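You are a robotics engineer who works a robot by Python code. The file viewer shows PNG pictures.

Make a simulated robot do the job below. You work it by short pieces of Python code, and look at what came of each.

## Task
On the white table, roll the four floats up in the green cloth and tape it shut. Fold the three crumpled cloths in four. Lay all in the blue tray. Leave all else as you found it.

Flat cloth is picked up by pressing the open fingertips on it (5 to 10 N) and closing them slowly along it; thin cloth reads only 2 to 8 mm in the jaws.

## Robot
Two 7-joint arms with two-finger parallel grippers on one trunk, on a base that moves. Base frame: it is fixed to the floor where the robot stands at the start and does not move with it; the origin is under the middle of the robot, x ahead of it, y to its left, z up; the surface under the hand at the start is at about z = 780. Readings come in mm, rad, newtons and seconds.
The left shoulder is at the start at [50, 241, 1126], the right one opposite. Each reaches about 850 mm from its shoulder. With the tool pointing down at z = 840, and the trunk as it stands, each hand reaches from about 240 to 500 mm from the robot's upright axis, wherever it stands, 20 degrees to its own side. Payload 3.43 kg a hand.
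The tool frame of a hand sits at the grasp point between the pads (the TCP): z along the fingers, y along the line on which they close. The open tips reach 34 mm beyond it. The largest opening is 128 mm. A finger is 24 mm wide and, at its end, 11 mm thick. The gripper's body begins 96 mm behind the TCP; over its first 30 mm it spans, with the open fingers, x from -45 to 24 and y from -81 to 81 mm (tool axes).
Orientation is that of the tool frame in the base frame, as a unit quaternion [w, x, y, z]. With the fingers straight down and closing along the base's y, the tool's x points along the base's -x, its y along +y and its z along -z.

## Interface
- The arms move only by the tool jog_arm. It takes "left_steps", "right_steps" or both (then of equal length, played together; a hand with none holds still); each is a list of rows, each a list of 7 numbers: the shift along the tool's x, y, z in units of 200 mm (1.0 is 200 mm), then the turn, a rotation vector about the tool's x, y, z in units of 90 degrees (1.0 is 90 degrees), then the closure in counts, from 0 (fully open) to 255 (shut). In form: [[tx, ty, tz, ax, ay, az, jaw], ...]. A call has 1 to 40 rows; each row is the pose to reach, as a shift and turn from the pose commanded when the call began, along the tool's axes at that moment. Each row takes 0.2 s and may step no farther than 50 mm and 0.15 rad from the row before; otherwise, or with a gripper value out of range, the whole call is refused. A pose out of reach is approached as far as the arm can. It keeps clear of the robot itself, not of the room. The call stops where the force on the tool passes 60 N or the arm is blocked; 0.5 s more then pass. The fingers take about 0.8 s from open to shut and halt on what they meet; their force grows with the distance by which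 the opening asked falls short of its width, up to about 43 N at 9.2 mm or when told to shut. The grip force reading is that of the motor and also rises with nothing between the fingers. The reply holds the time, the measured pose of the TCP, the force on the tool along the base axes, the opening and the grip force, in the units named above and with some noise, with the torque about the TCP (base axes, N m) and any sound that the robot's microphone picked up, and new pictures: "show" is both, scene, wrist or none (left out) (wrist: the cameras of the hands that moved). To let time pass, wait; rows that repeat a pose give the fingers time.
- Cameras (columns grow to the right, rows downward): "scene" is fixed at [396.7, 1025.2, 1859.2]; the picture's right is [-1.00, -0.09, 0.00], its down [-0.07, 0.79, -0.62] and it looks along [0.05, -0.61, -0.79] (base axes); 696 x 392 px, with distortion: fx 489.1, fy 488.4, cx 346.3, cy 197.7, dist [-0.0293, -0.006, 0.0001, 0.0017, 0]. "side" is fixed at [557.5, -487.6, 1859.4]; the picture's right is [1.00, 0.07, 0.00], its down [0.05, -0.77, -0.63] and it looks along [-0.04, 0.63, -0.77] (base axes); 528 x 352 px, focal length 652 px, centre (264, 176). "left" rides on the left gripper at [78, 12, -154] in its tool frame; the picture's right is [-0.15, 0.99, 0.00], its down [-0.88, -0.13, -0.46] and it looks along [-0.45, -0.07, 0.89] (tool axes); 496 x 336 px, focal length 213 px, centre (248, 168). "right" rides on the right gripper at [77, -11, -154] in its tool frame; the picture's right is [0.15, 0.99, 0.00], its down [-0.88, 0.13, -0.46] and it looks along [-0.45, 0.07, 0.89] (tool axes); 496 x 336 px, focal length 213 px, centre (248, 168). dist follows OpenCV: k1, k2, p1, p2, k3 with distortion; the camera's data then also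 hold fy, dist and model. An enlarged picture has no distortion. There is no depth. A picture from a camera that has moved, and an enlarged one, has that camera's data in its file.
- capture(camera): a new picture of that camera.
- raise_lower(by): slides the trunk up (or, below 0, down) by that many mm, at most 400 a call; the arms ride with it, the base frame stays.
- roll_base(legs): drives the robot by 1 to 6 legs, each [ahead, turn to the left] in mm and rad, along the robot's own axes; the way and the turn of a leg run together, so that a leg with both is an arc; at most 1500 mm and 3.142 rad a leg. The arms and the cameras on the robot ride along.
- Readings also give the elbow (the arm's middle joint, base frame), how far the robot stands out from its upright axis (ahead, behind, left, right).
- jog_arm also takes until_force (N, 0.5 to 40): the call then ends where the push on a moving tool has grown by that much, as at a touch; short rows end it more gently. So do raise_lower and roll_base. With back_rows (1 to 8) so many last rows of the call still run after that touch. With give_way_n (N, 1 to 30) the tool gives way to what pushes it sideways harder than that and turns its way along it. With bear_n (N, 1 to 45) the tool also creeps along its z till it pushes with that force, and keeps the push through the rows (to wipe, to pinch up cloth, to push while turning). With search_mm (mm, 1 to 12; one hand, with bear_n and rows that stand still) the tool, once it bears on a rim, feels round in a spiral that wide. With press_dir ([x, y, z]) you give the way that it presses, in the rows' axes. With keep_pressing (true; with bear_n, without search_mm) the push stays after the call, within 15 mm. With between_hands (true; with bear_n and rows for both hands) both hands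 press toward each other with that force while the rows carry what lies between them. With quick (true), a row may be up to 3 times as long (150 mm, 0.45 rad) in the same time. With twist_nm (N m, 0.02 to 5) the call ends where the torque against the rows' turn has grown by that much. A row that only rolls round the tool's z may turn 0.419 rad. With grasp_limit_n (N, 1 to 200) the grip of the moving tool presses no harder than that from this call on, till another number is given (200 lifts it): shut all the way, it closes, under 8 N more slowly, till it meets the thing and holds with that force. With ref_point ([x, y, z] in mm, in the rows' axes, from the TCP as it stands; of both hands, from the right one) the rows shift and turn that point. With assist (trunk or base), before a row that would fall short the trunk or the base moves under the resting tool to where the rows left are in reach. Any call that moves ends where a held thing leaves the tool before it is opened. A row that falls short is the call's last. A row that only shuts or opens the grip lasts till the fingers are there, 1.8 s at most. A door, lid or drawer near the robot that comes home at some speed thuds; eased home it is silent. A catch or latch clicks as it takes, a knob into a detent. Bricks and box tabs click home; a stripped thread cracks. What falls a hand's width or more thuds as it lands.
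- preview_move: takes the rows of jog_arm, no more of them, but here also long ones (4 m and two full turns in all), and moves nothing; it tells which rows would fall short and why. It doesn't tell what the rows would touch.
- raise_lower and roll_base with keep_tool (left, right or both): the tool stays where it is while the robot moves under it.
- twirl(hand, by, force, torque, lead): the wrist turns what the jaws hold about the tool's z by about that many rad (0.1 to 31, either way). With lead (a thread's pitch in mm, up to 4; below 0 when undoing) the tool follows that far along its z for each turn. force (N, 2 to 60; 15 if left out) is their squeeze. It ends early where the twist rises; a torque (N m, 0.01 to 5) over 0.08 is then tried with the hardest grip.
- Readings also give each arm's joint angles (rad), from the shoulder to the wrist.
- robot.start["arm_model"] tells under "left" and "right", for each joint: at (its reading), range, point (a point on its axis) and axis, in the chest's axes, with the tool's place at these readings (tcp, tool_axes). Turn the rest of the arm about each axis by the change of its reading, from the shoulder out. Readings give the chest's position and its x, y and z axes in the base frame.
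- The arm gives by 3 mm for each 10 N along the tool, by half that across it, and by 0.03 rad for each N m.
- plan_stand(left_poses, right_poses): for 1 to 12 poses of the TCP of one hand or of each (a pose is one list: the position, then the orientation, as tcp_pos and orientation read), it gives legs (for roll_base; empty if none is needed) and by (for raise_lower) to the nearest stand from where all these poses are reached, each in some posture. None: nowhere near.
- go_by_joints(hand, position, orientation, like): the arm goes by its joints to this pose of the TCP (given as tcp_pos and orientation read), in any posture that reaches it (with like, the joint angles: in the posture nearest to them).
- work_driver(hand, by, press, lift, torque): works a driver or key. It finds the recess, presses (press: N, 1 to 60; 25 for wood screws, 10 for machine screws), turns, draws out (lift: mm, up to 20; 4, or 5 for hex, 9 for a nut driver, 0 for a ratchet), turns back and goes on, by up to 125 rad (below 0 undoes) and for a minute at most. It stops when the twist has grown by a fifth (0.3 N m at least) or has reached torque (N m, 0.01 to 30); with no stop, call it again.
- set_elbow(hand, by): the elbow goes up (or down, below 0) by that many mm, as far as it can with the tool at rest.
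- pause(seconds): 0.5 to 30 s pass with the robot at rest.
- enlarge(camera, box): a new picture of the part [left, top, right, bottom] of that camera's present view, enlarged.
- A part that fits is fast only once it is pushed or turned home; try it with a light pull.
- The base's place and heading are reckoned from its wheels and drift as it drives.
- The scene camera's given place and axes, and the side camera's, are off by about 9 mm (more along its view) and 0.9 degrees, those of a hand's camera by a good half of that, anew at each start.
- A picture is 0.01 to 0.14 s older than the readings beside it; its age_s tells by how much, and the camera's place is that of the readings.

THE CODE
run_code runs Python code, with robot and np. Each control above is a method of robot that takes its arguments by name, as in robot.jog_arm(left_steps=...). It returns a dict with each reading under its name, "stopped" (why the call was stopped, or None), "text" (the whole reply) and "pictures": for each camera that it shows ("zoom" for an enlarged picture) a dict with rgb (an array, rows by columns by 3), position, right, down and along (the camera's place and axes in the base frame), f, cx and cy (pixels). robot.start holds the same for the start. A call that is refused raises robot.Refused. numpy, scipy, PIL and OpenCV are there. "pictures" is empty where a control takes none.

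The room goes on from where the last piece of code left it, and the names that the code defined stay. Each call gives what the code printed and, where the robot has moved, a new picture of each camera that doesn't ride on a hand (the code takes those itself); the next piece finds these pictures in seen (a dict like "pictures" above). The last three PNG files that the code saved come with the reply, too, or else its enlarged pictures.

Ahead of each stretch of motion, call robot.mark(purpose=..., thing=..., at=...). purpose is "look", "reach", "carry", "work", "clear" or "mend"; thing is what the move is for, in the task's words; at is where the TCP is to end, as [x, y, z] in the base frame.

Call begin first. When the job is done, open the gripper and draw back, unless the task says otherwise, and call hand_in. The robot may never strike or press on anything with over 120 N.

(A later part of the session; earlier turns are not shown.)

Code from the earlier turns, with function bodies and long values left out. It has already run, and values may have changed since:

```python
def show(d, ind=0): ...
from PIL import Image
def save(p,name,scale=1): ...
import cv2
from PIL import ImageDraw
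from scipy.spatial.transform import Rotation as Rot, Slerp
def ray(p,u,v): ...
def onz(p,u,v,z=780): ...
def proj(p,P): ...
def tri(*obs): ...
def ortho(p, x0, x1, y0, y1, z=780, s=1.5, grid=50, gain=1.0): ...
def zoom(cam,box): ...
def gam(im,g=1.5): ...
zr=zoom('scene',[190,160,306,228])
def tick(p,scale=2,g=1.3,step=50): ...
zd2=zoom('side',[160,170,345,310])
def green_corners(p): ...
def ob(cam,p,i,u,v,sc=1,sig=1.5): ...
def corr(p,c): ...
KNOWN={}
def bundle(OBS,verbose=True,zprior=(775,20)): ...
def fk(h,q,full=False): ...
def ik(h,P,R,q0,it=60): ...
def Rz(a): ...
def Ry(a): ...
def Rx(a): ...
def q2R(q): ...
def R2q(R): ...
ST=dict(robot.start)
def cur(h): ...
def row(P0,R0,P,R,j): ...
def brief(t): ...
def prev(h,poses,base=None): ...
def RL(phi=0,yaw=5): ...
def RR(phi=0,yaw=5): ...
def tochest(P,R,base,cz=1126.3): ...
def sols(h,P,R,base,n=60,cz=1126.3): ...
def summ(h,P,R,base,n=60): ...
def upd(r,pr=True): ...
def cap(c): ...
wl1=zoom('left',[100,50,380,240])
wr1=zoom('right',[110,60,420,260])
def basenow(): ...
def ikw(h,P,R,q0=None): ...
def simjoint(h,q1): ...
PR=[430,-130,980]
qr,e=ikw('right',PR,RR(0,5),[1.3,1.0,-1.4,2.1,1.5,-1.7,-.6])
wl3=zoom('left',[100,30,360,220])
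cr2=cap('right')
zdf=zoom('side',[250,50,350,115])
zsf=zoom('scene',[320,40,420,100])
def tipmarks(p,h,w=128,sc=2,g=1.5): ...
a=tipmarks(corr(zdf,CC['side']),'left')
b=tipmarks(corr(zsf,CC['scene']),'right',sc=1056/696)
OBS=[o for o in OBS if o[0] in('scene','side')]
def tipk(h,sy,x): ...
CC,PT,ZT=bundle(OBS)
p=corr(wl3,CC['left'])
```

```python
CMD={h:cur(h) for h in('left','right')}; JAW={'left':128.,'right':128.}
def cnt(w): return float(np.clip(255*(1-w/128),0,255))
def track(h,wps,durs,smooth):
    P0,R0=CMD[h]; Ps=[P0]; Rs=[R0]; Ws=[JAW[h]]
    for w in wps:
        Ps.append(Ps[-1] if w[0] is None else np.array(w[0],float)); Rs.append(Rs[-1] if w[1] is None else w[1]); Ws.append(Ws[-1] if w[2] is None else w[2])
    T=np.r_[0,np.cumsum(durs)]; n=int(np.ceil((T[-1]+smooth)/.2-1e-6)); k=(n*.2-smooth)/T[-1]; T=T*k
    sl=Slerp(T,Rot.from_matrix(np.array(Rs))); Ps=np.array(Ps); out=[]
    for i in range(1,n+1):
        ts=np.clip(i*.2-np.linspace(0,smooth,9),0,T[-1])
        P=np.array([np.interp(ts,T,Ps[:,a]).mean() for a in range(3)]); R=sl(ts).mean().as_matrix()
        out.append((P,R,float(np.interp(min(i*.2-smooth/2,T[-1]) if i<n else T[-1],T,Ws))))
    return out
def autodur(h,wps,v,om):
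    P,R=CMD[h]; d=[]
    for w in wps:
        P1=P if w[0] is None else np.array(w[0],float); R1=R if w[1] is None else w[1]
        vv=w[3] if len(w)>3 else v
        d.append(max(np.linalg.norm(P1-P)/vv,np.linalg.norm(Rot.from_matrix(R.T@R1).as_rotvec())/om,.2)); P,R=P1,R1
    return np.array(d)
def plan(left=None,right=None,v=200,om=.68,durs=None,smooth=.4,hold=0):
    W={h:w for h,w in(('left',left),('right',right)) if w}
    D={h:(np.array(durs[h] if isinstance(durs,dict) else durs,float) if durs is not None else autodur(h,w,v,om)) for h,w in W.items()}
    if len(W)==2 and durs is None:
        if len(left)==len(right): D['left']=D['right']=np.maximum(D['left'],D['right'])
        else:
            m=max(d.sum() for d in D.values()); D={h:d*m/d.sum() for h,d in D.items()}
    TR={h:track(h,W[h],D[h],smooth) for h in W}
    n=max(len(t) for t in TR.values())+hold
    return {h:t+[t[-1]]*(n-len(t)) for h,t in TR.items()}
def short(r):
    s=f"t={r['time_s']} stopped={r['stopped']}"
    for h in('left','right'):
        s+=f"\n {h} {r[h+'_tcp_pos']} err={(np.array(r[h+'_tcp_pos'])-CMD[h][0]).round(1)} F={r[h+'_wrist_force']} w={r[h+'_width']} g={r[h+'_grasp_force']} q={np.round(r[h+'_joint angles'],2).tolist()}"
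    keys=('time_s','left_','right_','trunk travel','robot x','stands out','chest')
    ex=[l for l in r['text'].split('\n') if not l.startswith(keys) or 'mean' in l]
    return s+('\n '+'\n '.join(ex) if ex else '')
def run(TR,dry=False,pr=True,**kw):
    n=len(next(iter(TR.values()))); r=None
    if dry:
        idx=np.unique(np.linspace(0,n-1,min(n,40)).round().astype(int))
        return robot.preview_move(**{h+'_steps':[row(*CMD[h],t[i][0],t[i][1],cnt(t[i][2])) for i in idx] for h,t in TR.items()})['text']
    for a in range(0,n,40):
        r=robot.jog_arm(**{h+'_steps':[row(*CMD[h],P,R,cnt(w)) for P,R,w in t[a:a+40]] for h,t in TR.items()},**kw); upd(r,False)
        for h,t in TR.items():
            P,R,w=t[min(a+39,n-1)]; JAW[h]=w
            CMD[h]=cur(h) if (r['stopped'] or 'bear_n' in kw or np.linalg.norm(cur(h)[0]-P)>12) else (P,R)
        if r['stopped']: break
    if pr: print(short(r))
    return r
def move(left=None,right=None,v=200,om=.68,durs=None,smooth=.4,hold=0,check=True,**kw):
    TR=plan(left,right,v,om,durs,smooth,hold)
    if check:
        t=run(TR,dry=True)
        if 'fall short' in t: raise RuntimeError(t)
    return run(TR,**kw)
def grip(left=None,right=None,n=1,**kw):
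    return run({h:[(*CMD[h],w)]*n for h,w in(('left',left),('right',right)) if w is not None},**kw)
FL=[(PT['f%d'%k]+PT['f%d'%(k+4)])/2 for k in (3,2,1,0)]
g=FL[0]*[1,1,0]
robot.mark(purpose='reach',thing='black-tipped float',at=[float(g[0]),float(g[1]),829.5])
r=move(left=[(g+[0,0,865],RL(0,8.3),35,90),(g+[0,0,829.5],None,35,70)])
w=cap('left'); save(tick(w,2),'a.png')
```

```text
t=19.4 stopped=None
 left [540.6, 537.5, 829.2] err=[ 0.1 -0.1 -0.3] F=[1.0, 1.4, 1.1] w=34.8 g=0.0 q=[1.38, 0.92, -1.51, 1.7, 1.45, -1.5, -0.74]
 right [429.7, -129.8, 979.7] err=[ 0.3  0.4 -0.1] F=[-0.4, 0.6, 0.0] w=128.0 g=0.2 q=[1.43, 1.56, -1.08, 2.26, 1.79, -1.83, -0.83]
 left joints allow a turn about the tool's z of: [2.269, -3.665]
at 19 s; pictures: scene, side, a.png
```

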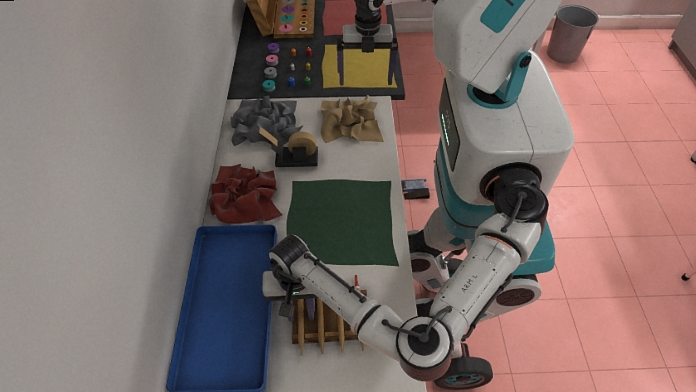

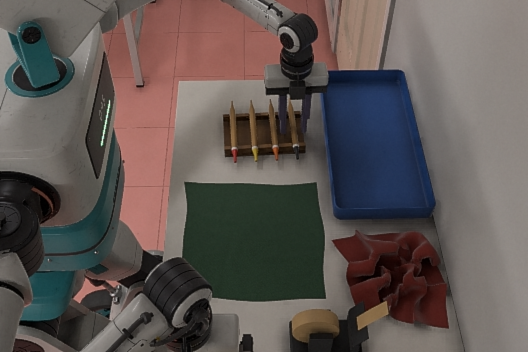

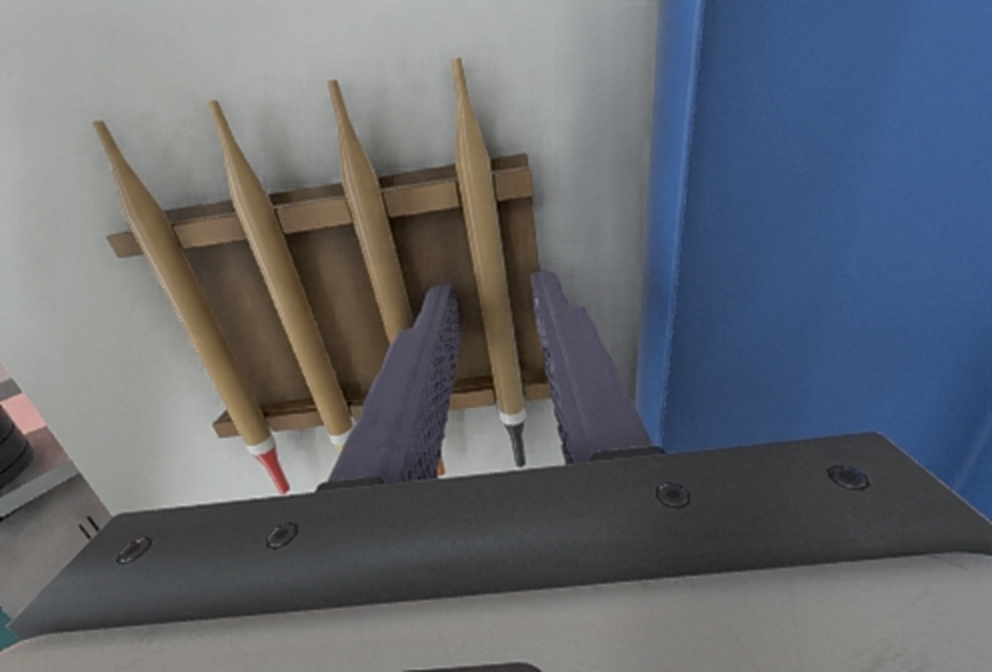

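```python
GC=np.mean([PT[k] for k in('gFL','gFR','gNL','gNR')],0)*[1,1,0]; GY=5.0
def G(u,v,z): return GC+Rz(GY)@np.array([u,v,z],float)
def toG(P): return Rz(-GY)@(np.asarray(P)-GC)
r=grip(left=0,grasp_limit_n=12)
assert 11<ST['left_width']<19
robot.mark(purpose='carry',thing='black-tipped float',at=G(76,0,818.5).tolist())
r=move(left=[(g+[0,0,872],None,None,110),(G(76,15,862),RL(0,GY),None,220),(G(76,0,835),None,None,100),(G(76,0,818.5),None,None,40)],hold=1)
w=cap('left'); save(tick(w,2),'a.png'); save(tick(zoom('side',[260,190,350,290]),1.5),'b.png')
```

```text
t=21.6 stopped=None
 left [540.7, 537.5, 829.2] err=[ 0.2 -0.1 -0.3] F=[1.1, 1.5, 1.0] w=12.0 g=14.5 q=[1.38, 0.92, -1.51, 1.7, 1.45, -1.49, -0.74]
 right [429.7, -129.9, 979.7] err=[ 0.3  0.3 -0.1] F=[-0.4, 0.7, 0.1] w=128.0 g=0.1 q=[1.43, 1.56, -1.08, 2.26, 1.79, -1.83, -0.83]
 left_mean force: [1.04, 1.4, 1.07]
 right_mean force: [-0.37, 0.58, 0.04]
 left joints allow a turn about the tool's z of: [2.269, -3.665]
t=24.7 stopped=None
 left [543.9, 256.1, 818.2] err=[-0.5 -0.2 -0.3] F=[1.1, -0.3, 1.7] w=12.0 g=14.5 q=[1.4, 0.2, -1.58, 1.5, 1.41, -1.51, -0.28]
 right [429.9, -129.8, 979.8] err=[0.5 0.4 0. ] F=[0.0, 0.6, -0.7] w=128.0 g=0.1 q=[1.43, 1.56, -1.08, 2.26, 1.79, -1.83, -0.83]
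 left joints allow a turn about the tool's z of: [2.618, -3.316]
at 25 s; pictures: scene, side, a.png, b.png
```

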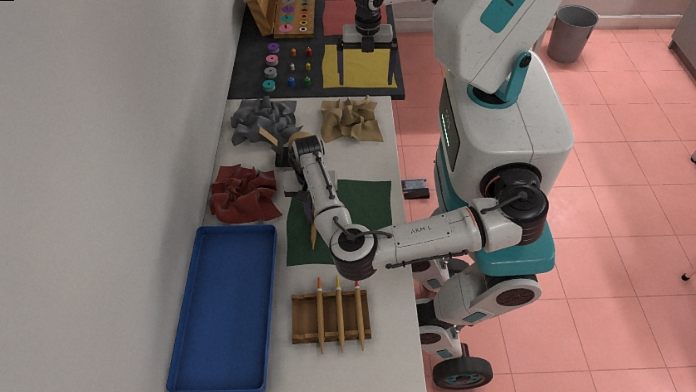

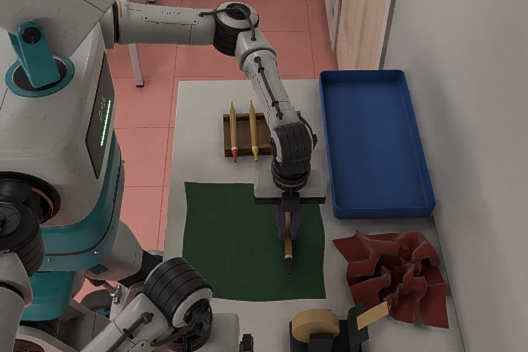

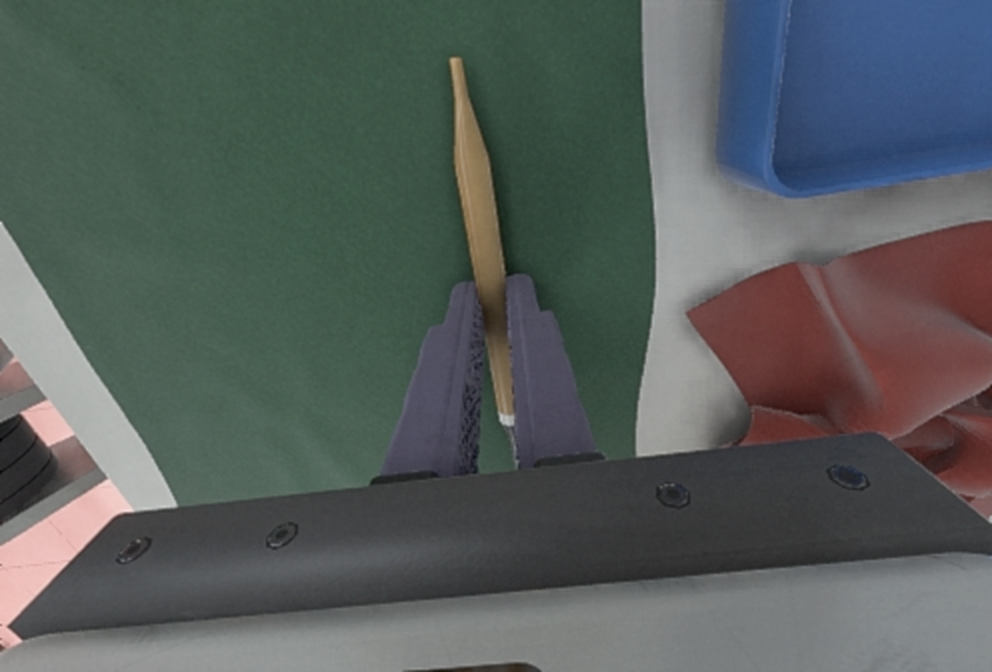

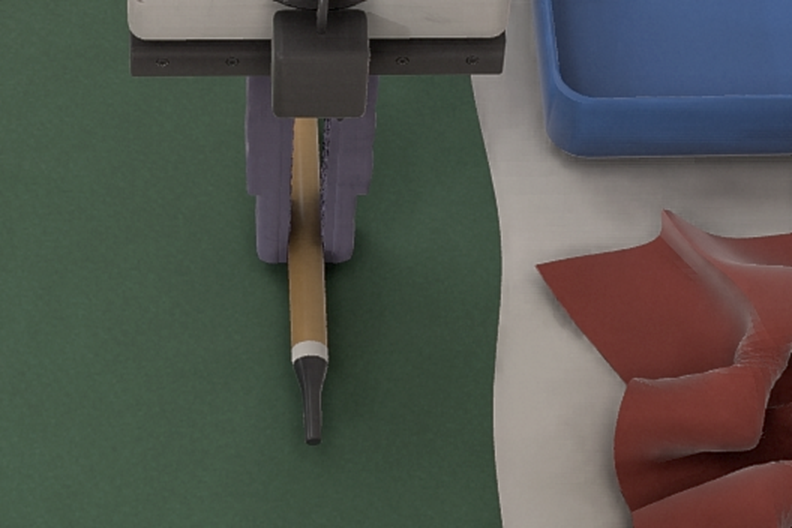

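```python
robot.mark(purpose='clear',thing='black-tipped float',at=G(76,0,850).tolist())
r=grip(left=20,pr=False)
g=FL[1]*[1,1,0]
robot.mark(purpose='reach',thing='orange-tipped float',at=[float(g[0]),float(g[1]),829.5])
r=move(left=[(G(76,0,858),None,20,90),(g+[0,0,865],RL(0,8.3),33,220),(g+[0,0,829.5],None,33,70)])
w=cap('left'); save(tick(w,2),'a.png'); p=zoom('side',[260,190,350,290]); save(tick(p,1.5),'b.png')
```

```text
t=28.6 stopped=None
 left [495.5, 531.1, 829.1] err=[-0.4  0.1 -0.4] F=[0.7, 0.6, 1.6] w=33.5 g=0.0 q=[1.4, 1.03, -1.55, 1.91, 1.44, -1.48, -0.64]
 right [429.9, -129.8, 979.8] err=[0.5 0.4 0. ] F=[-1.2, 1.4, 0.0] w=128.0 g=0.1 q=[1.43, 1.56, -1.08, 2.26, 1.8, -1.83, -0.83]
 left joints allow a turn about the tool's z of: [2.269, -3.665]
at 29 s; pictures: scene, side, a.png, b.png
```

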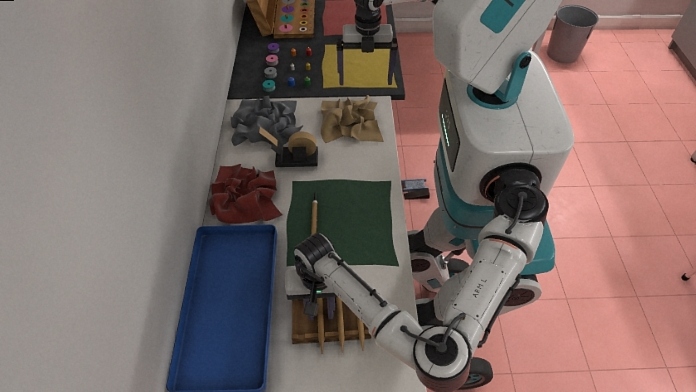

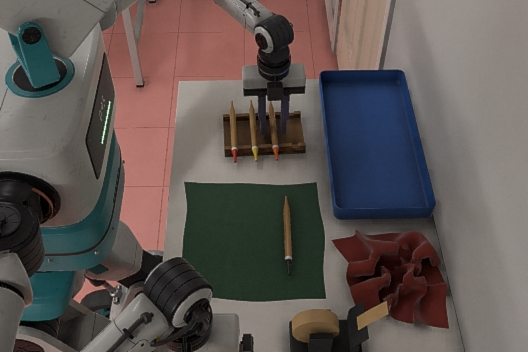

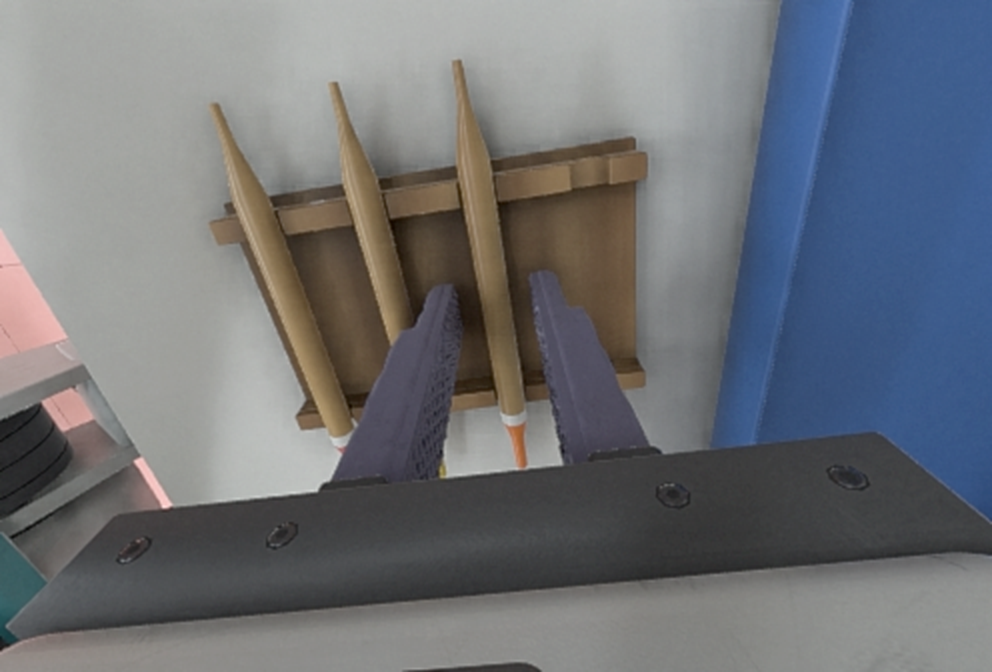

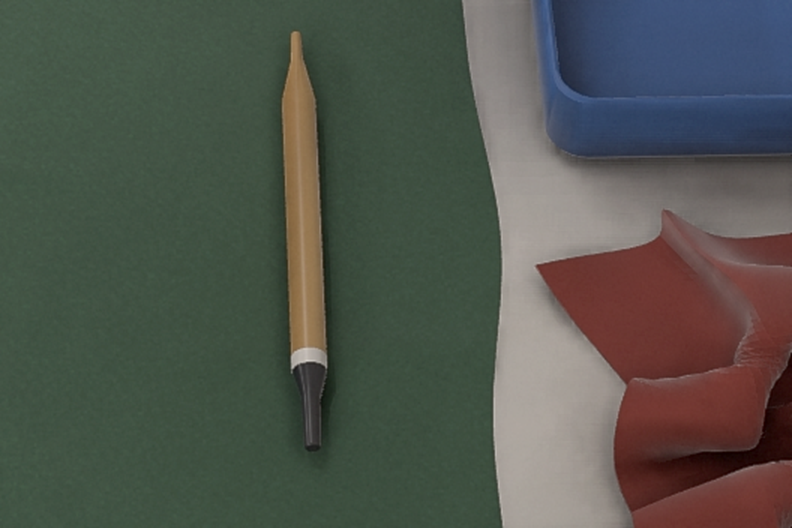

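```python
names=['black','orange','yellow','red']
for k in (1,2,3):
    g=FL[k]*[1,1,0]; u=76-27.5*k; th=names[k]+'-tipped float'
    if k>1:
        robot.mark(purpose='reach',thing=th,at=[float(g[0]),float(g[1]),829.5])
        r=move(left=[(G(u+27.5,0,858),None,18,90),(g+[0,0,865],RL(0,8.3),33,220),(g+[0,0,829.5],None,33,70)],pr=False)
    r=grip(left=0,grasp_limit_n=12,pr=False); print(ST['left_width'])
    assert 10<ST['left_width']<17
    robot.mark(purpose='carry',thing=th,at=G(u,0,816).tolist())
    r=move(left=[(g+[0,0,872],None,None,110),(G(u,15,862),RL(0,GY),None,220),(G(u,0,838),None,None,100),(G(u,0,816),None,None,45)])
    robot.mark(purpose='clear',thing=th,at=G(u,0,858).tolist())
    r=grip(left=18,pr=False)
    save(tick(zoom('side',[210,180,340,300]),1.5),f'f{k}.png')
```

```text
12.2
t=33.7 stopped=None
 left [516.9, 254.0, 815.7] err=[-0.1  0.1 -0.3] F=[1.3, 0.4, 1.0] w=12.0 g=12.2 q=[1.39, 0.23, -1.59, 1.62, 1.38, -1.52, -0.19]
 right [429.9, -129.8, 979.8] err=[0.5 0.4 0. ] F=[-0.6, 1.4, 0.0] w=128.0 g=0.1 q=[1.43, 1.56, -1.08, 2.26, 1.79, -1.83, -0.83]
 left joints allow a turn about the tool's z of: [2.793, -3.316]
12.0
t=42.5 stopped=None
 left [489.2, 251.3, 815.5] err=[-0.5 -0.2 -0.5] F=[1.0, 0.9, 1.4] w=12.0 g=13.6 q=[1.38, 0.24, -1.6, 1.72, 1.37, -1.53, -0.1]
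 right [429.9, -129.8, 979.8] err=[0.5 0.4 0. ] F=[-0.7, -0.1, 0.9] w=128.0 g=0.0 q=[1.43, 1.56, -1.08, 2.26, 1.79, -1.83, -0.83]
 left joints allow a turn about the tool's z of: [2.793, -3.316]
12.0
t=51.6 stopped=None
 left [462.3, 248.9, 815.3] err=[ 0.  -0.2 -0.7] F=[2.2, 0.6, 1.0] w=12.0 g=12.9 q=[1.39, 0.26, -1.62, 1.82, 1.37, -1.52, -0.01]
 right [430.0, -129.8, 979.9] err=[0.6 0.4 0.1] F=[-0.1, -0.2, 0.9] w=128.0 g=0.0 q=[1.43, 1.56, -1.08, 2.26, 1.8, -1.83, -0.83]
 left joints allow a turn about the tool's z of: [2.967, -3.142]
at 52 s; pictures: scene, side, f1.png, f2.png, f3.png
```

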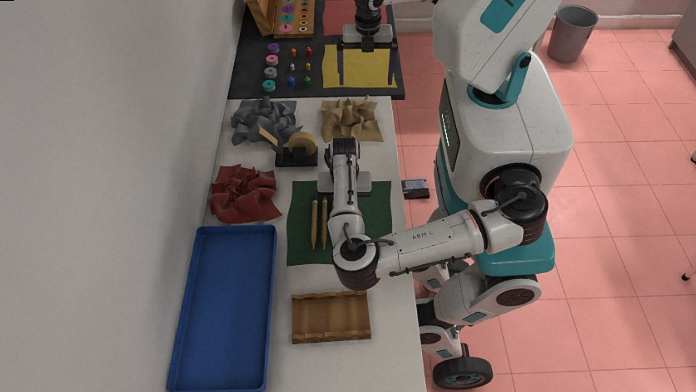

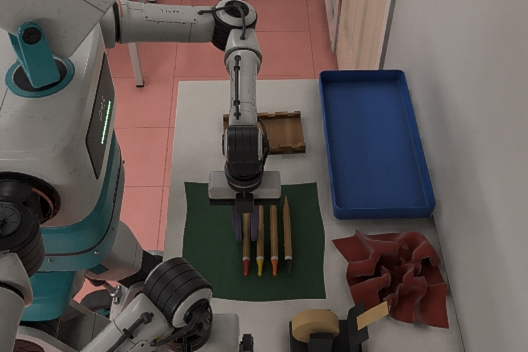

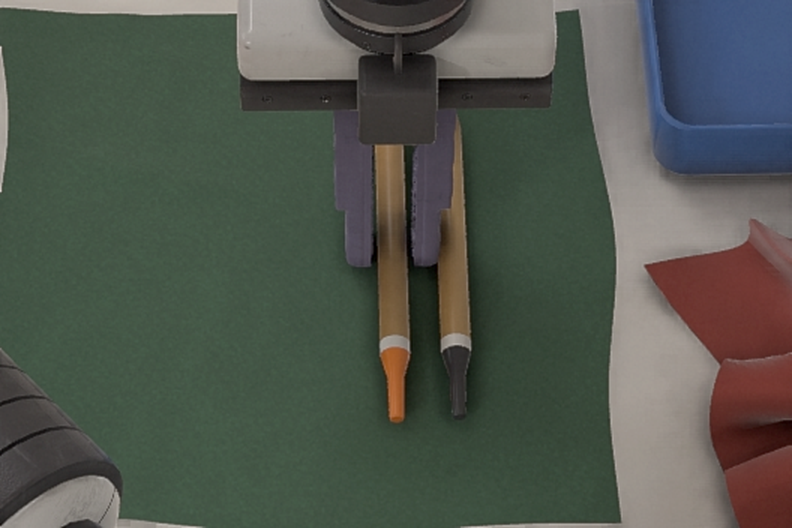

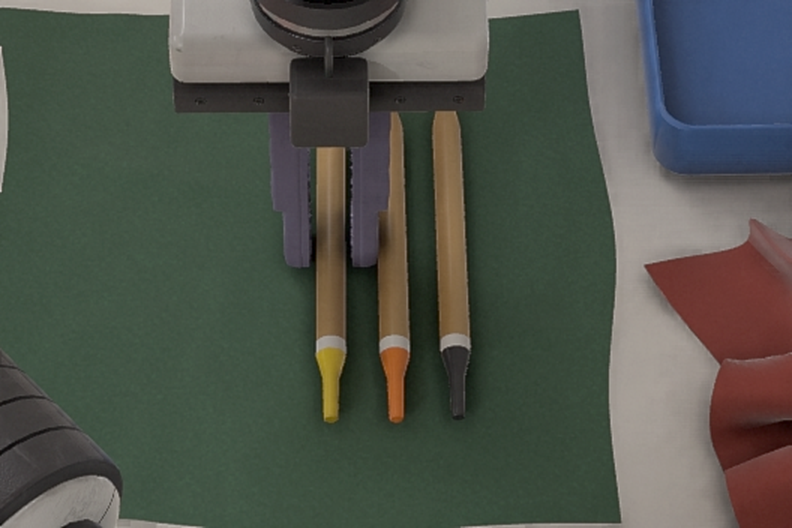

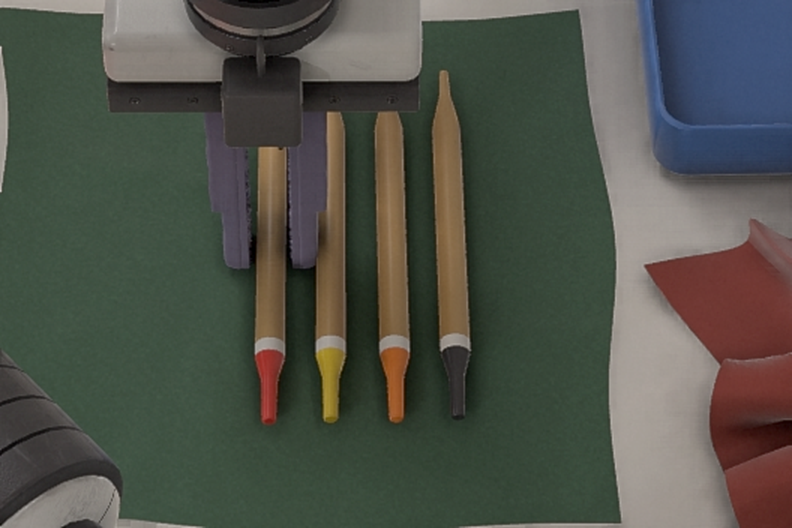

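```python
def C(cam,p): return corr(p,CC[cam])
def zc(cam,box): return C(cam,zoom(cam,box))
def cc(cam): return C(cam,cap(cam))
def gmask(p):
    im=cv2.GaussianBlur(p['rgb'].astype(float),(0,0),1)
    return ((im[...,1]-im[...,0]>6)&(im[...,1]-im[...,2]>2)&(im.sum(-1)<330))
p=C('side',zd2); m=gmask(p)
for v in range(-130,131,20):
    us=np.arange(120,165,.5); uv=proj(p,[G(u,v,780) for u in us]).astype(int)
    print(v,us[m[uv[:,1],uv[:,0]]].max(),end=' | ')
print()
def tipP(P,R,d=34): return np.asarray(P)-R[:,2]*d   # TCP for a wanted tip point
def both(u,z,phi,w,vv=70,d=34,sp=None):
    a=(tipP(G(u,vv,z),RL(phi,GY),d),RL(phi,GY),w); b=(tipP(G(u,-vv,z),RR(phi,GY),d),RR(phi,GY),w)
    return (a,b) if sp is None else (a+(sp,),b+(sp,))
def B2(*L): return dict(left=[l[0] for l in L],right=[l[1] for l in L])
TR=plan(**B2(both(0,900,0,36),both(118,783,0,36),both(100,820,10,0),both(40,835,25,0),both(-40,790,35,0),both(20,810,-25,0),both(20,815,70,0)))
print(run(TR,dry=True))
```

```text
-130 141.0 | -110 140.0 | -90 140.0 | -70 141.5 | -50 143.5 | -30 146.5 | -10 148.5 | 10 148.5 | 30 147.5 | 50 144.5 | 70 142.5 | 90 141.5 | 110 142.0 | 130 140.5 | 
left hand would fall short: row 38, 39, 40 (row 38: the arm would meet the robot's body; short by 2.0 mm and 0.087 rad; the last pose is in reach with the trunk moved by 100.0 mm; with assist the robot looks for a place from which the rows are in reach)
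right hand would fall short: row 38, 39, 40 (row 38: the arm would meet the robot's body; short by 3.0 mm and 0.087 rad; the last pose is in reach with the trunk moved by 100.0 mm; with assist the robot looks for a place from which the rows are in reach)
at 52 s; pictures: scene, side
```

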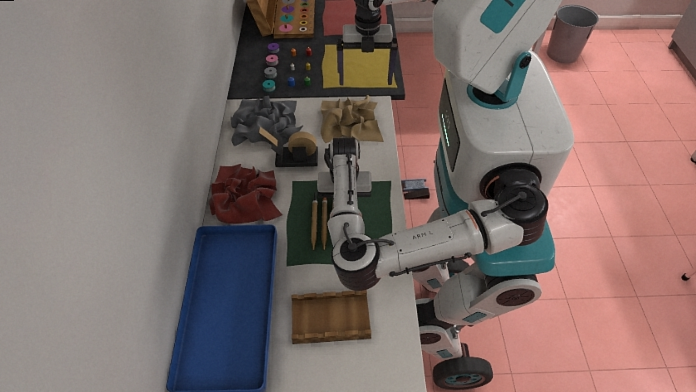

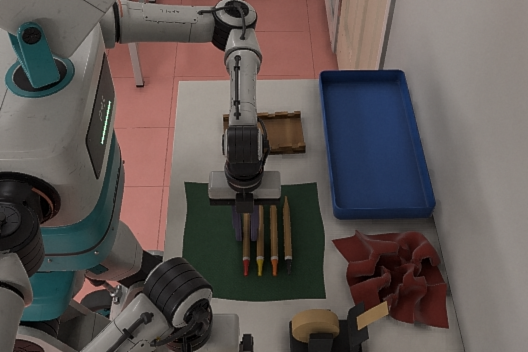

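```python
robot.mark(purpose='reach',thing='far edge of the green cloth',at=G(116.5,70,817).tolist())
a,b=both(116.5,812,0,36); a2,b2=both(116.5,783,0,36)
r=move(left=[(G(-6.5,0,862),None,18),(G(70,60,872),None,36),a,a2],right=[(G(10,-240,955),None,80),(G(85,-105,905),None,36),b,b2],durs=[.8,.8,.6,.6])
save(np.concatenate([tick(cap('left'),1.5),tick(cap('right'),1.5)],1),'a.png')
```

```text
t=55.9 stopped=None
 left [578.9, 329.4, 816.9] err=[ 0.2 -0.2 -0.1] F=[0.9, 0.5, 1.4] w=36.0 g=0.2 q=[1.4, 0.35, -1.55, 1.46, 1.41, -1.5, -0.47]
 right [590.5, 190.5, 815.8] err=[-0.4  0.4 -1.2] F=[-1.1, -0.6, 4.7] w=35.8 g=0.0 q=[1.29, 0.35, -1.41, 1.47, 1.31, -1.6, -0.46]
 left joints allow a turn about the tool's z of: [2.443, -3.491]
 right joints allow a turn about the tool's z of: [3.665, -2.443]
at 56 s; pictures: scene, side, a.png
```

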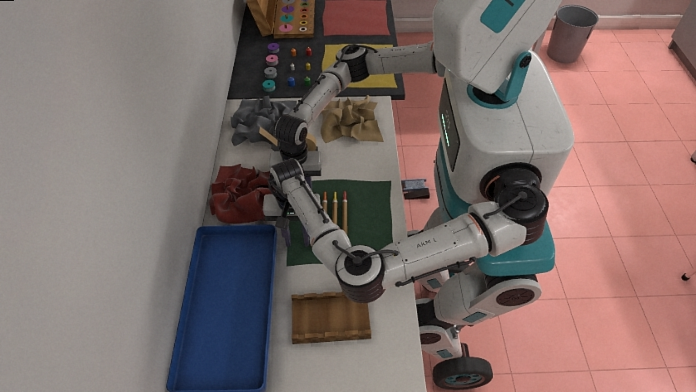

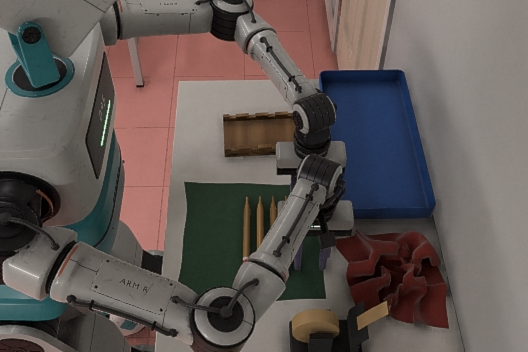

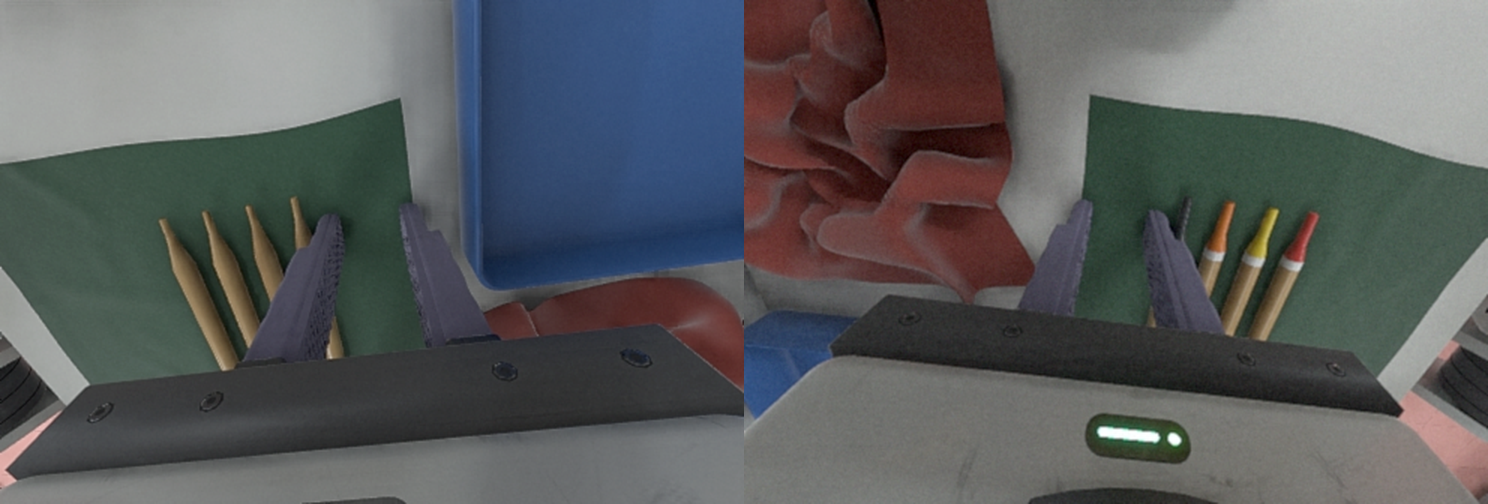

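```python
def pinch(hands,w0,f=7,still=5,step=4,shift=None):
    ws=[w0]*still+list(np.arange(w0-step,11.9,-step))+[0]*4
    TR={}
    for h in hands:
        P,R=CMD[h]; s=np.zeros(3) if shift is None else np.array(shift[h],float)
        TR[h]=[(P+s*(1-w/w0),R,w) for w in ws]
    return run(TR,bear_n=f,grasp_limit_n=200)
def wrists(name='a.png',s=1.5,g=1.4):
    global WL,WR
    WL=cc('left'); WR=cc('right')
    save(np.concatenate([tick(WL,s,g),tick(WR,s,g)],1),name)
robot.mark(purpose='work',thing='green cloth',at=G(116.5,70,813).tolist())
r=pinch(['left','right'],36)
wrists(); save(tick(zoom('side',[240,220,350,310]),2,1.6),'b.png')
```

```text
t=78.8 stopped=None
 left [578.8, 329.1, 815.1] err=[0. 0. 0.] F=[0.8, -0.3, 5.6] w=6.2 g=19.8 q=[1.39, 0.35, -1.55, 1.46, 1.4, -1.5, -0.48]
 right [590.3, 191.0, 815.7] err=[0. 0. 0.] F=[-0.1, 0.4, 7.4] w=1.8 g=43.4 q=[1.29, 0.35, -1.41, 1.47, 1.3, -1.6, -0.47]
 left_mean force: [0.58, 0.97, 6.82]
 right_mean force: [0.02, 1.09, 6.87]
 left joints allow a turn about the tool's z of: [2.443, -3.491]
 right joints allow a turn about the tool's z of: [3.665, -2.443]
at 79 s; pictures: scene, side, a.png, b.png
```

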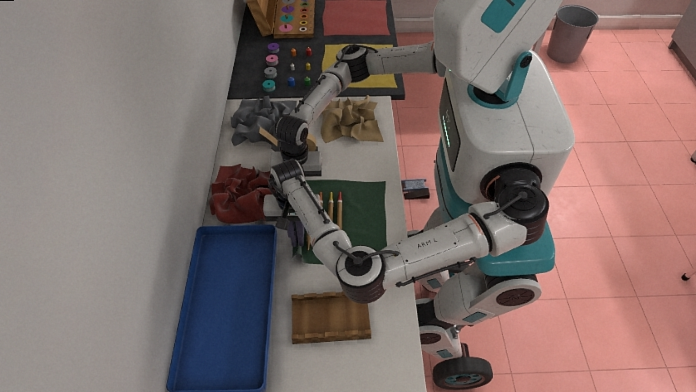

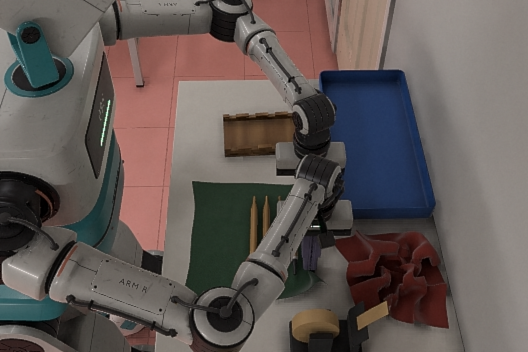

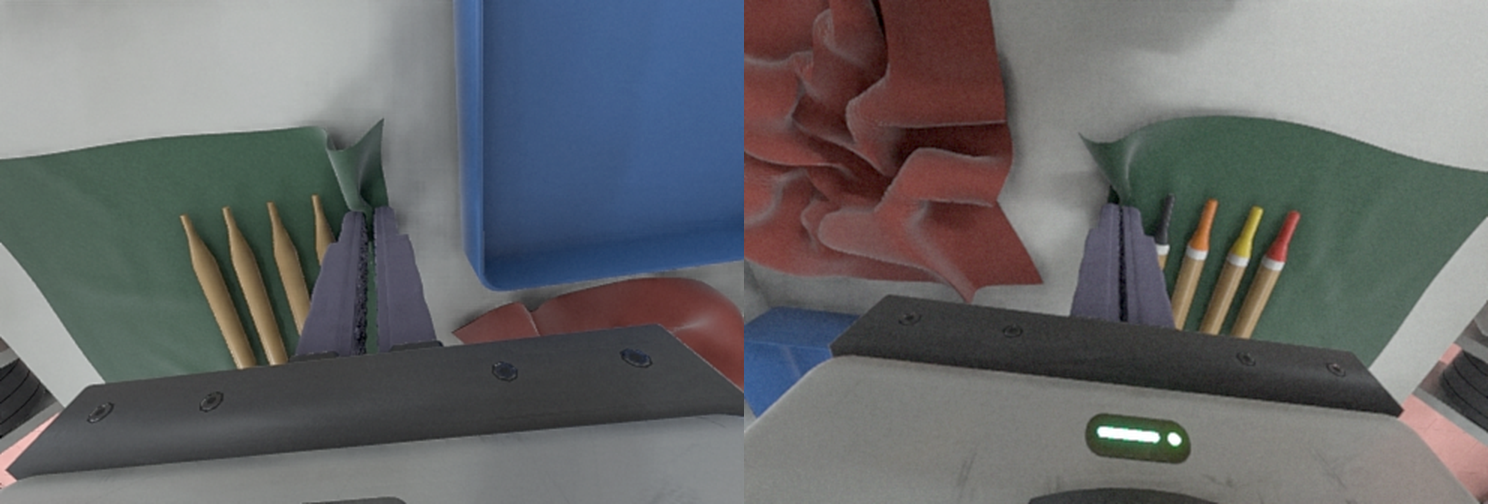

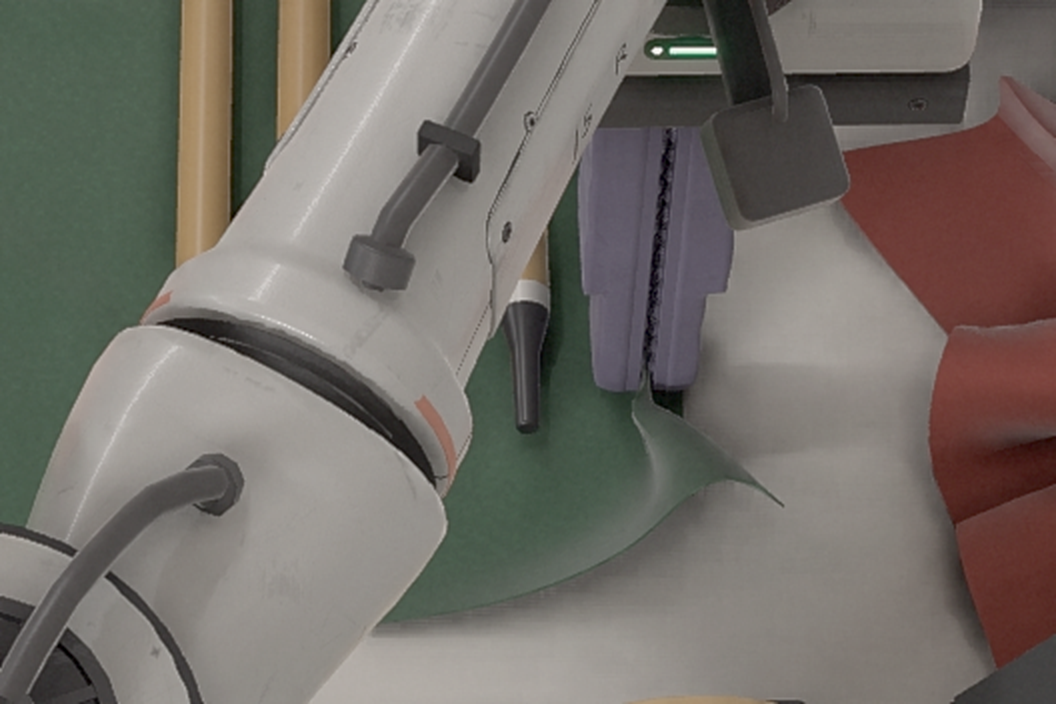

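```python
TZ=780
robot.mark(purpose='work',thing='green cloth',at=both(45,TZ+42,25,0)[0][0].tolist())
r=move(**B2(both(113,TZ+20,0,0),both(85,TZ+42,10,0),both(45,TZ+42,25,0)),v=50)
wrists(); save(tick(zoom('side',[210,200,350,310]),2,1.6),'b.png'); save(tick(zoom('scene',[280,190,390,275]),1.6,1.6),'c.png')
```

```text
t=81.7 stopped=None
 left [493.2, 321.6, 849.6] err=[ 0.1 -0.5 -3.2] F=[1.2, -0.4, 0.4] w=6.2 g=20.9 q=[1.43, 0.49, -1.66, 2.18, 0.94, -1.58, 0.13]
 right [505.5, 182.6, 849.3] err=[ 0.2 -0.1 -3.5] F=[-1.1, 0.9, 0.4] w=1.8 g=43.2 q=[1.28, 0.48, -1.52, 2.18, 0.89, -1.69, 0.08]
 left joints allow a turn about the tool's z of: [3.665, -3.316]
 right joints allow a turn about the tool's z of: [3.316, -3.665]
at 82 s; pictures: scene, side, a.png, b.png, c.png
```

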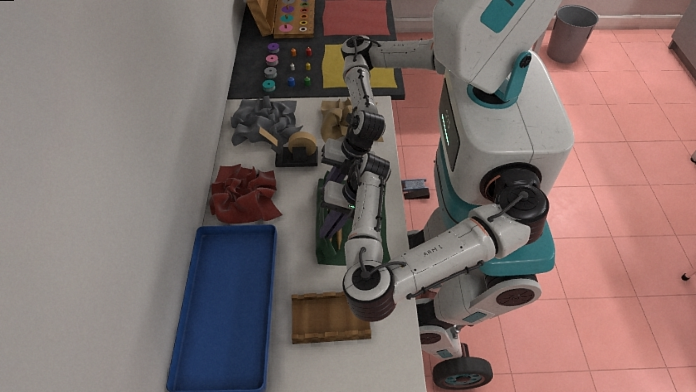

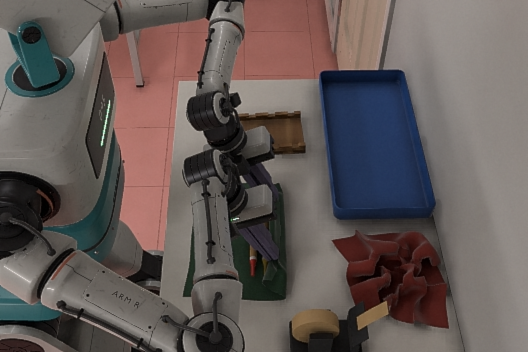

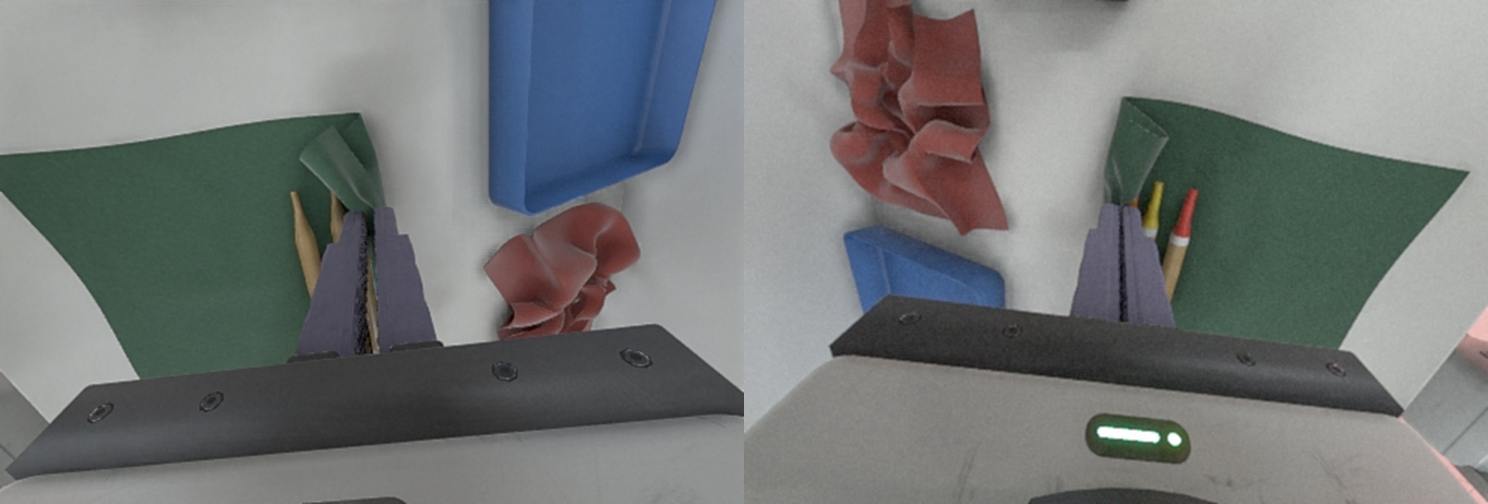

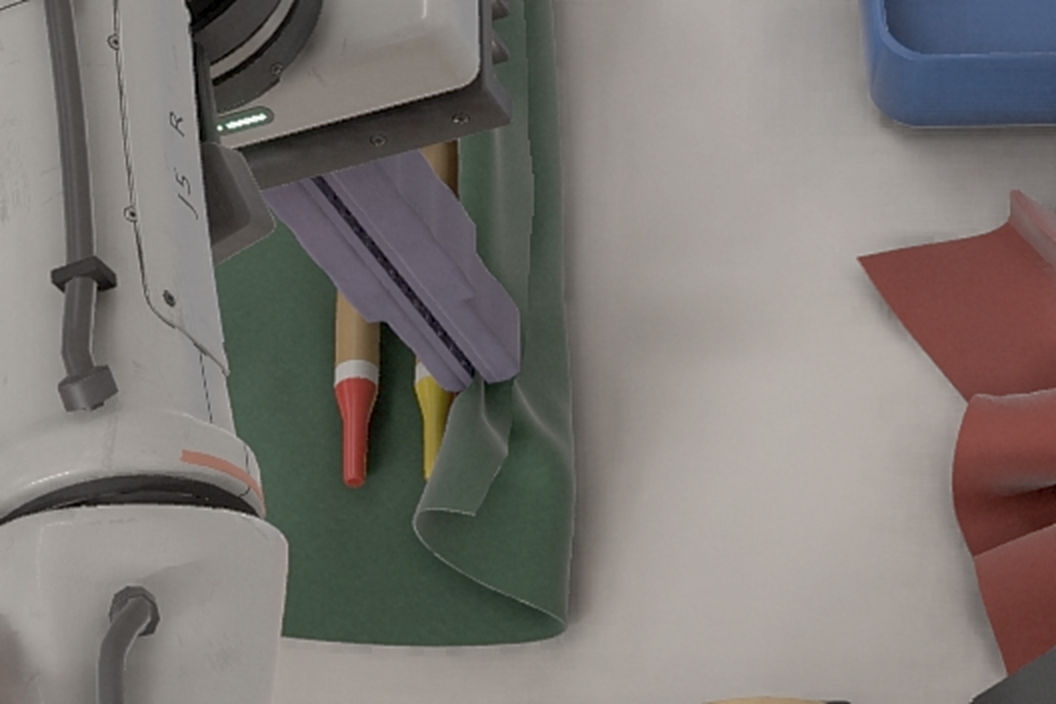

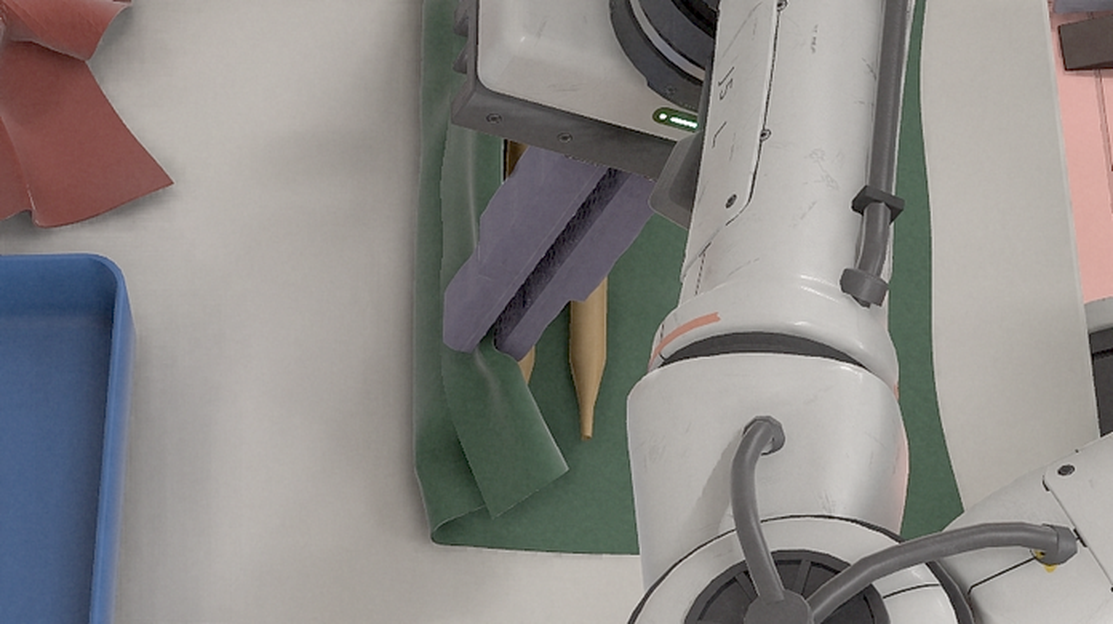

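```python
def sync(*hs):
    for h in hs or ('left','right'): CMD[h]=cur(h)
sync()
pd=zc('side',[210,200,350,310]); ps=zc('scene',[280,190,390,275])
for nm,p,u,v,s,z in [('red tip',pd,355,483,2,788),('yel tip',pd,432,478,2,788),('fold R',pd,566,628,2,785),('fold mid',pd,565,250,2,795),('red tail',ps,586,437,1.6,788),('fold L',ps,432,538,1.6,785),('fold mid',ps,418,250,1.6,795),('NR',WR,(1469-744),171,1.5,781)]:
    print(nm,toG(onz(p,u/s,v/s,z)).round(1))
save(tick(zoom('right',[200,40,330,170]),2,1.7),'a.png'); save(tick(zoom('left',[170,50,300,180]),2,1.7),'b.png')
```

```text
red tip [  5.2 -96.5 788. ]
yel tip [ 28.2 -95.1 788. ]
fold R [  66.6 -144.1  785. ]
fold mid [ 70.  -18.5 795. ]
red tail [  8.7  96.  788. ]
fold L [ 61.7 134.3 785. ]
fold mid [ 69.2  20.4 795. ]
NR [-122.6 -137.6  781. ]
at 82 s; pictures: a.png, b.png
```

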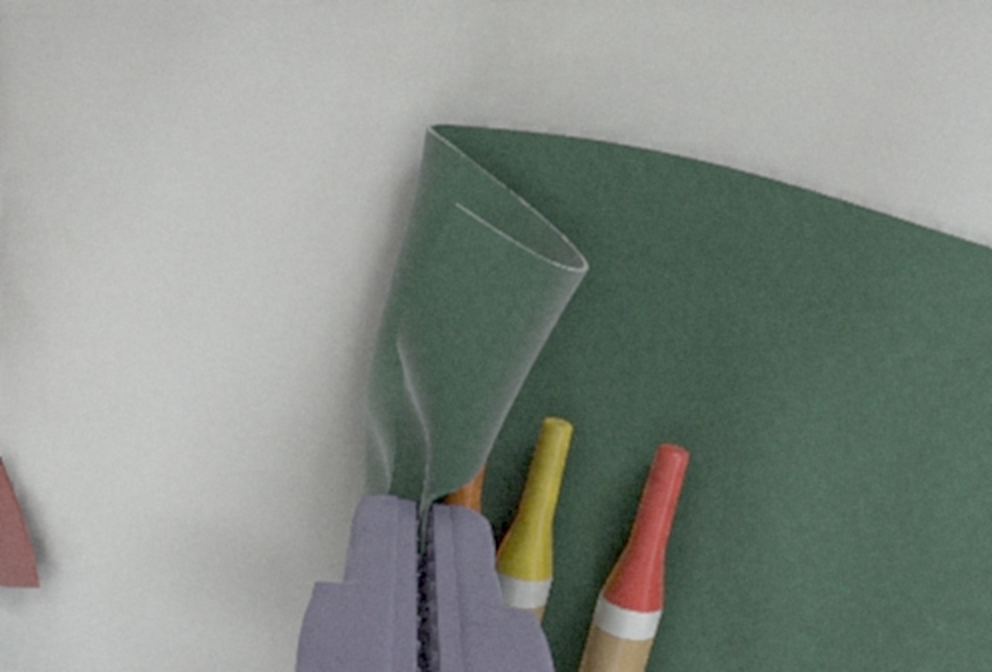

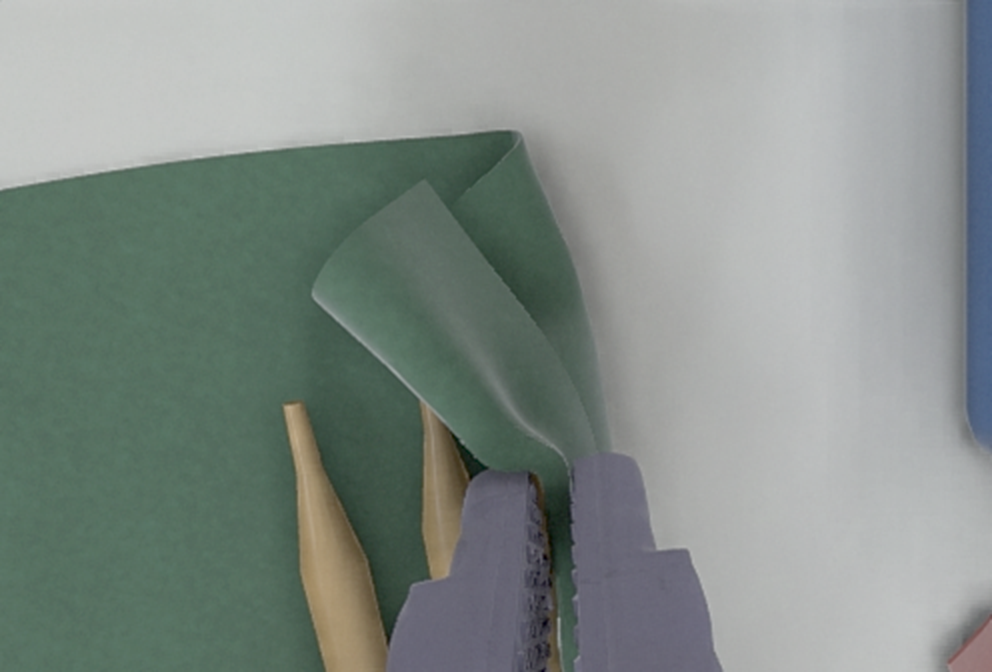

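```python
robot.mark(purpose='work',thing='green cloth',at=both(-18,TZ+26,42,0)[0][0].tolist())
r=move(**B2(both(10,TZ+34,35,0),both(-18,TZ+26,42,0)),v=45)
def look3():
    global pd,ps
    pd=zc('side',[190,210,330,310]); ps=zc('scene',[285,195,395,275])
    save(np.concatenate([tick(pd,1.5,1.7),tick(ps,528/ps['rgb'].shape[0],1.7)],1),'b.png')
    global zl,zr
    zl=zc('left',[140,30,360,180]); zr=zc('right',[140,30,360,180])
    save(np.concatenate([tick(zl,1.7,1.7),tick(zr,1.7,1.7)],1),'a.png')
look3()
```

```text
t=84.6 stopped=None
 left [422.1, 316.2, 830.6] err=[ 0.1  0.3 -0.7] F=[1.5, -1.2, 1.4] w=6.5 g=21.0 q=[1.3, 0.34, -1.94, 2.45, 0.43, -1.89, 0.52]
 right [434.6, 176.5, 830.7] err=[ 0.4  0.1 -0.6] F=[-0.4, 0.0, 0.8] w=1.8 g=43.0 q=[1.17, 0.35, -1.85, 2.44, 0.35, -1.97, 0.43]
 left joints allow a turn about the tool's z of: [2.967, -3.491]
 right joints allow a turn about the tool's z of: [2.618, -3.316]
at 85 s; pictures: scene, side, b.png, a.png
```

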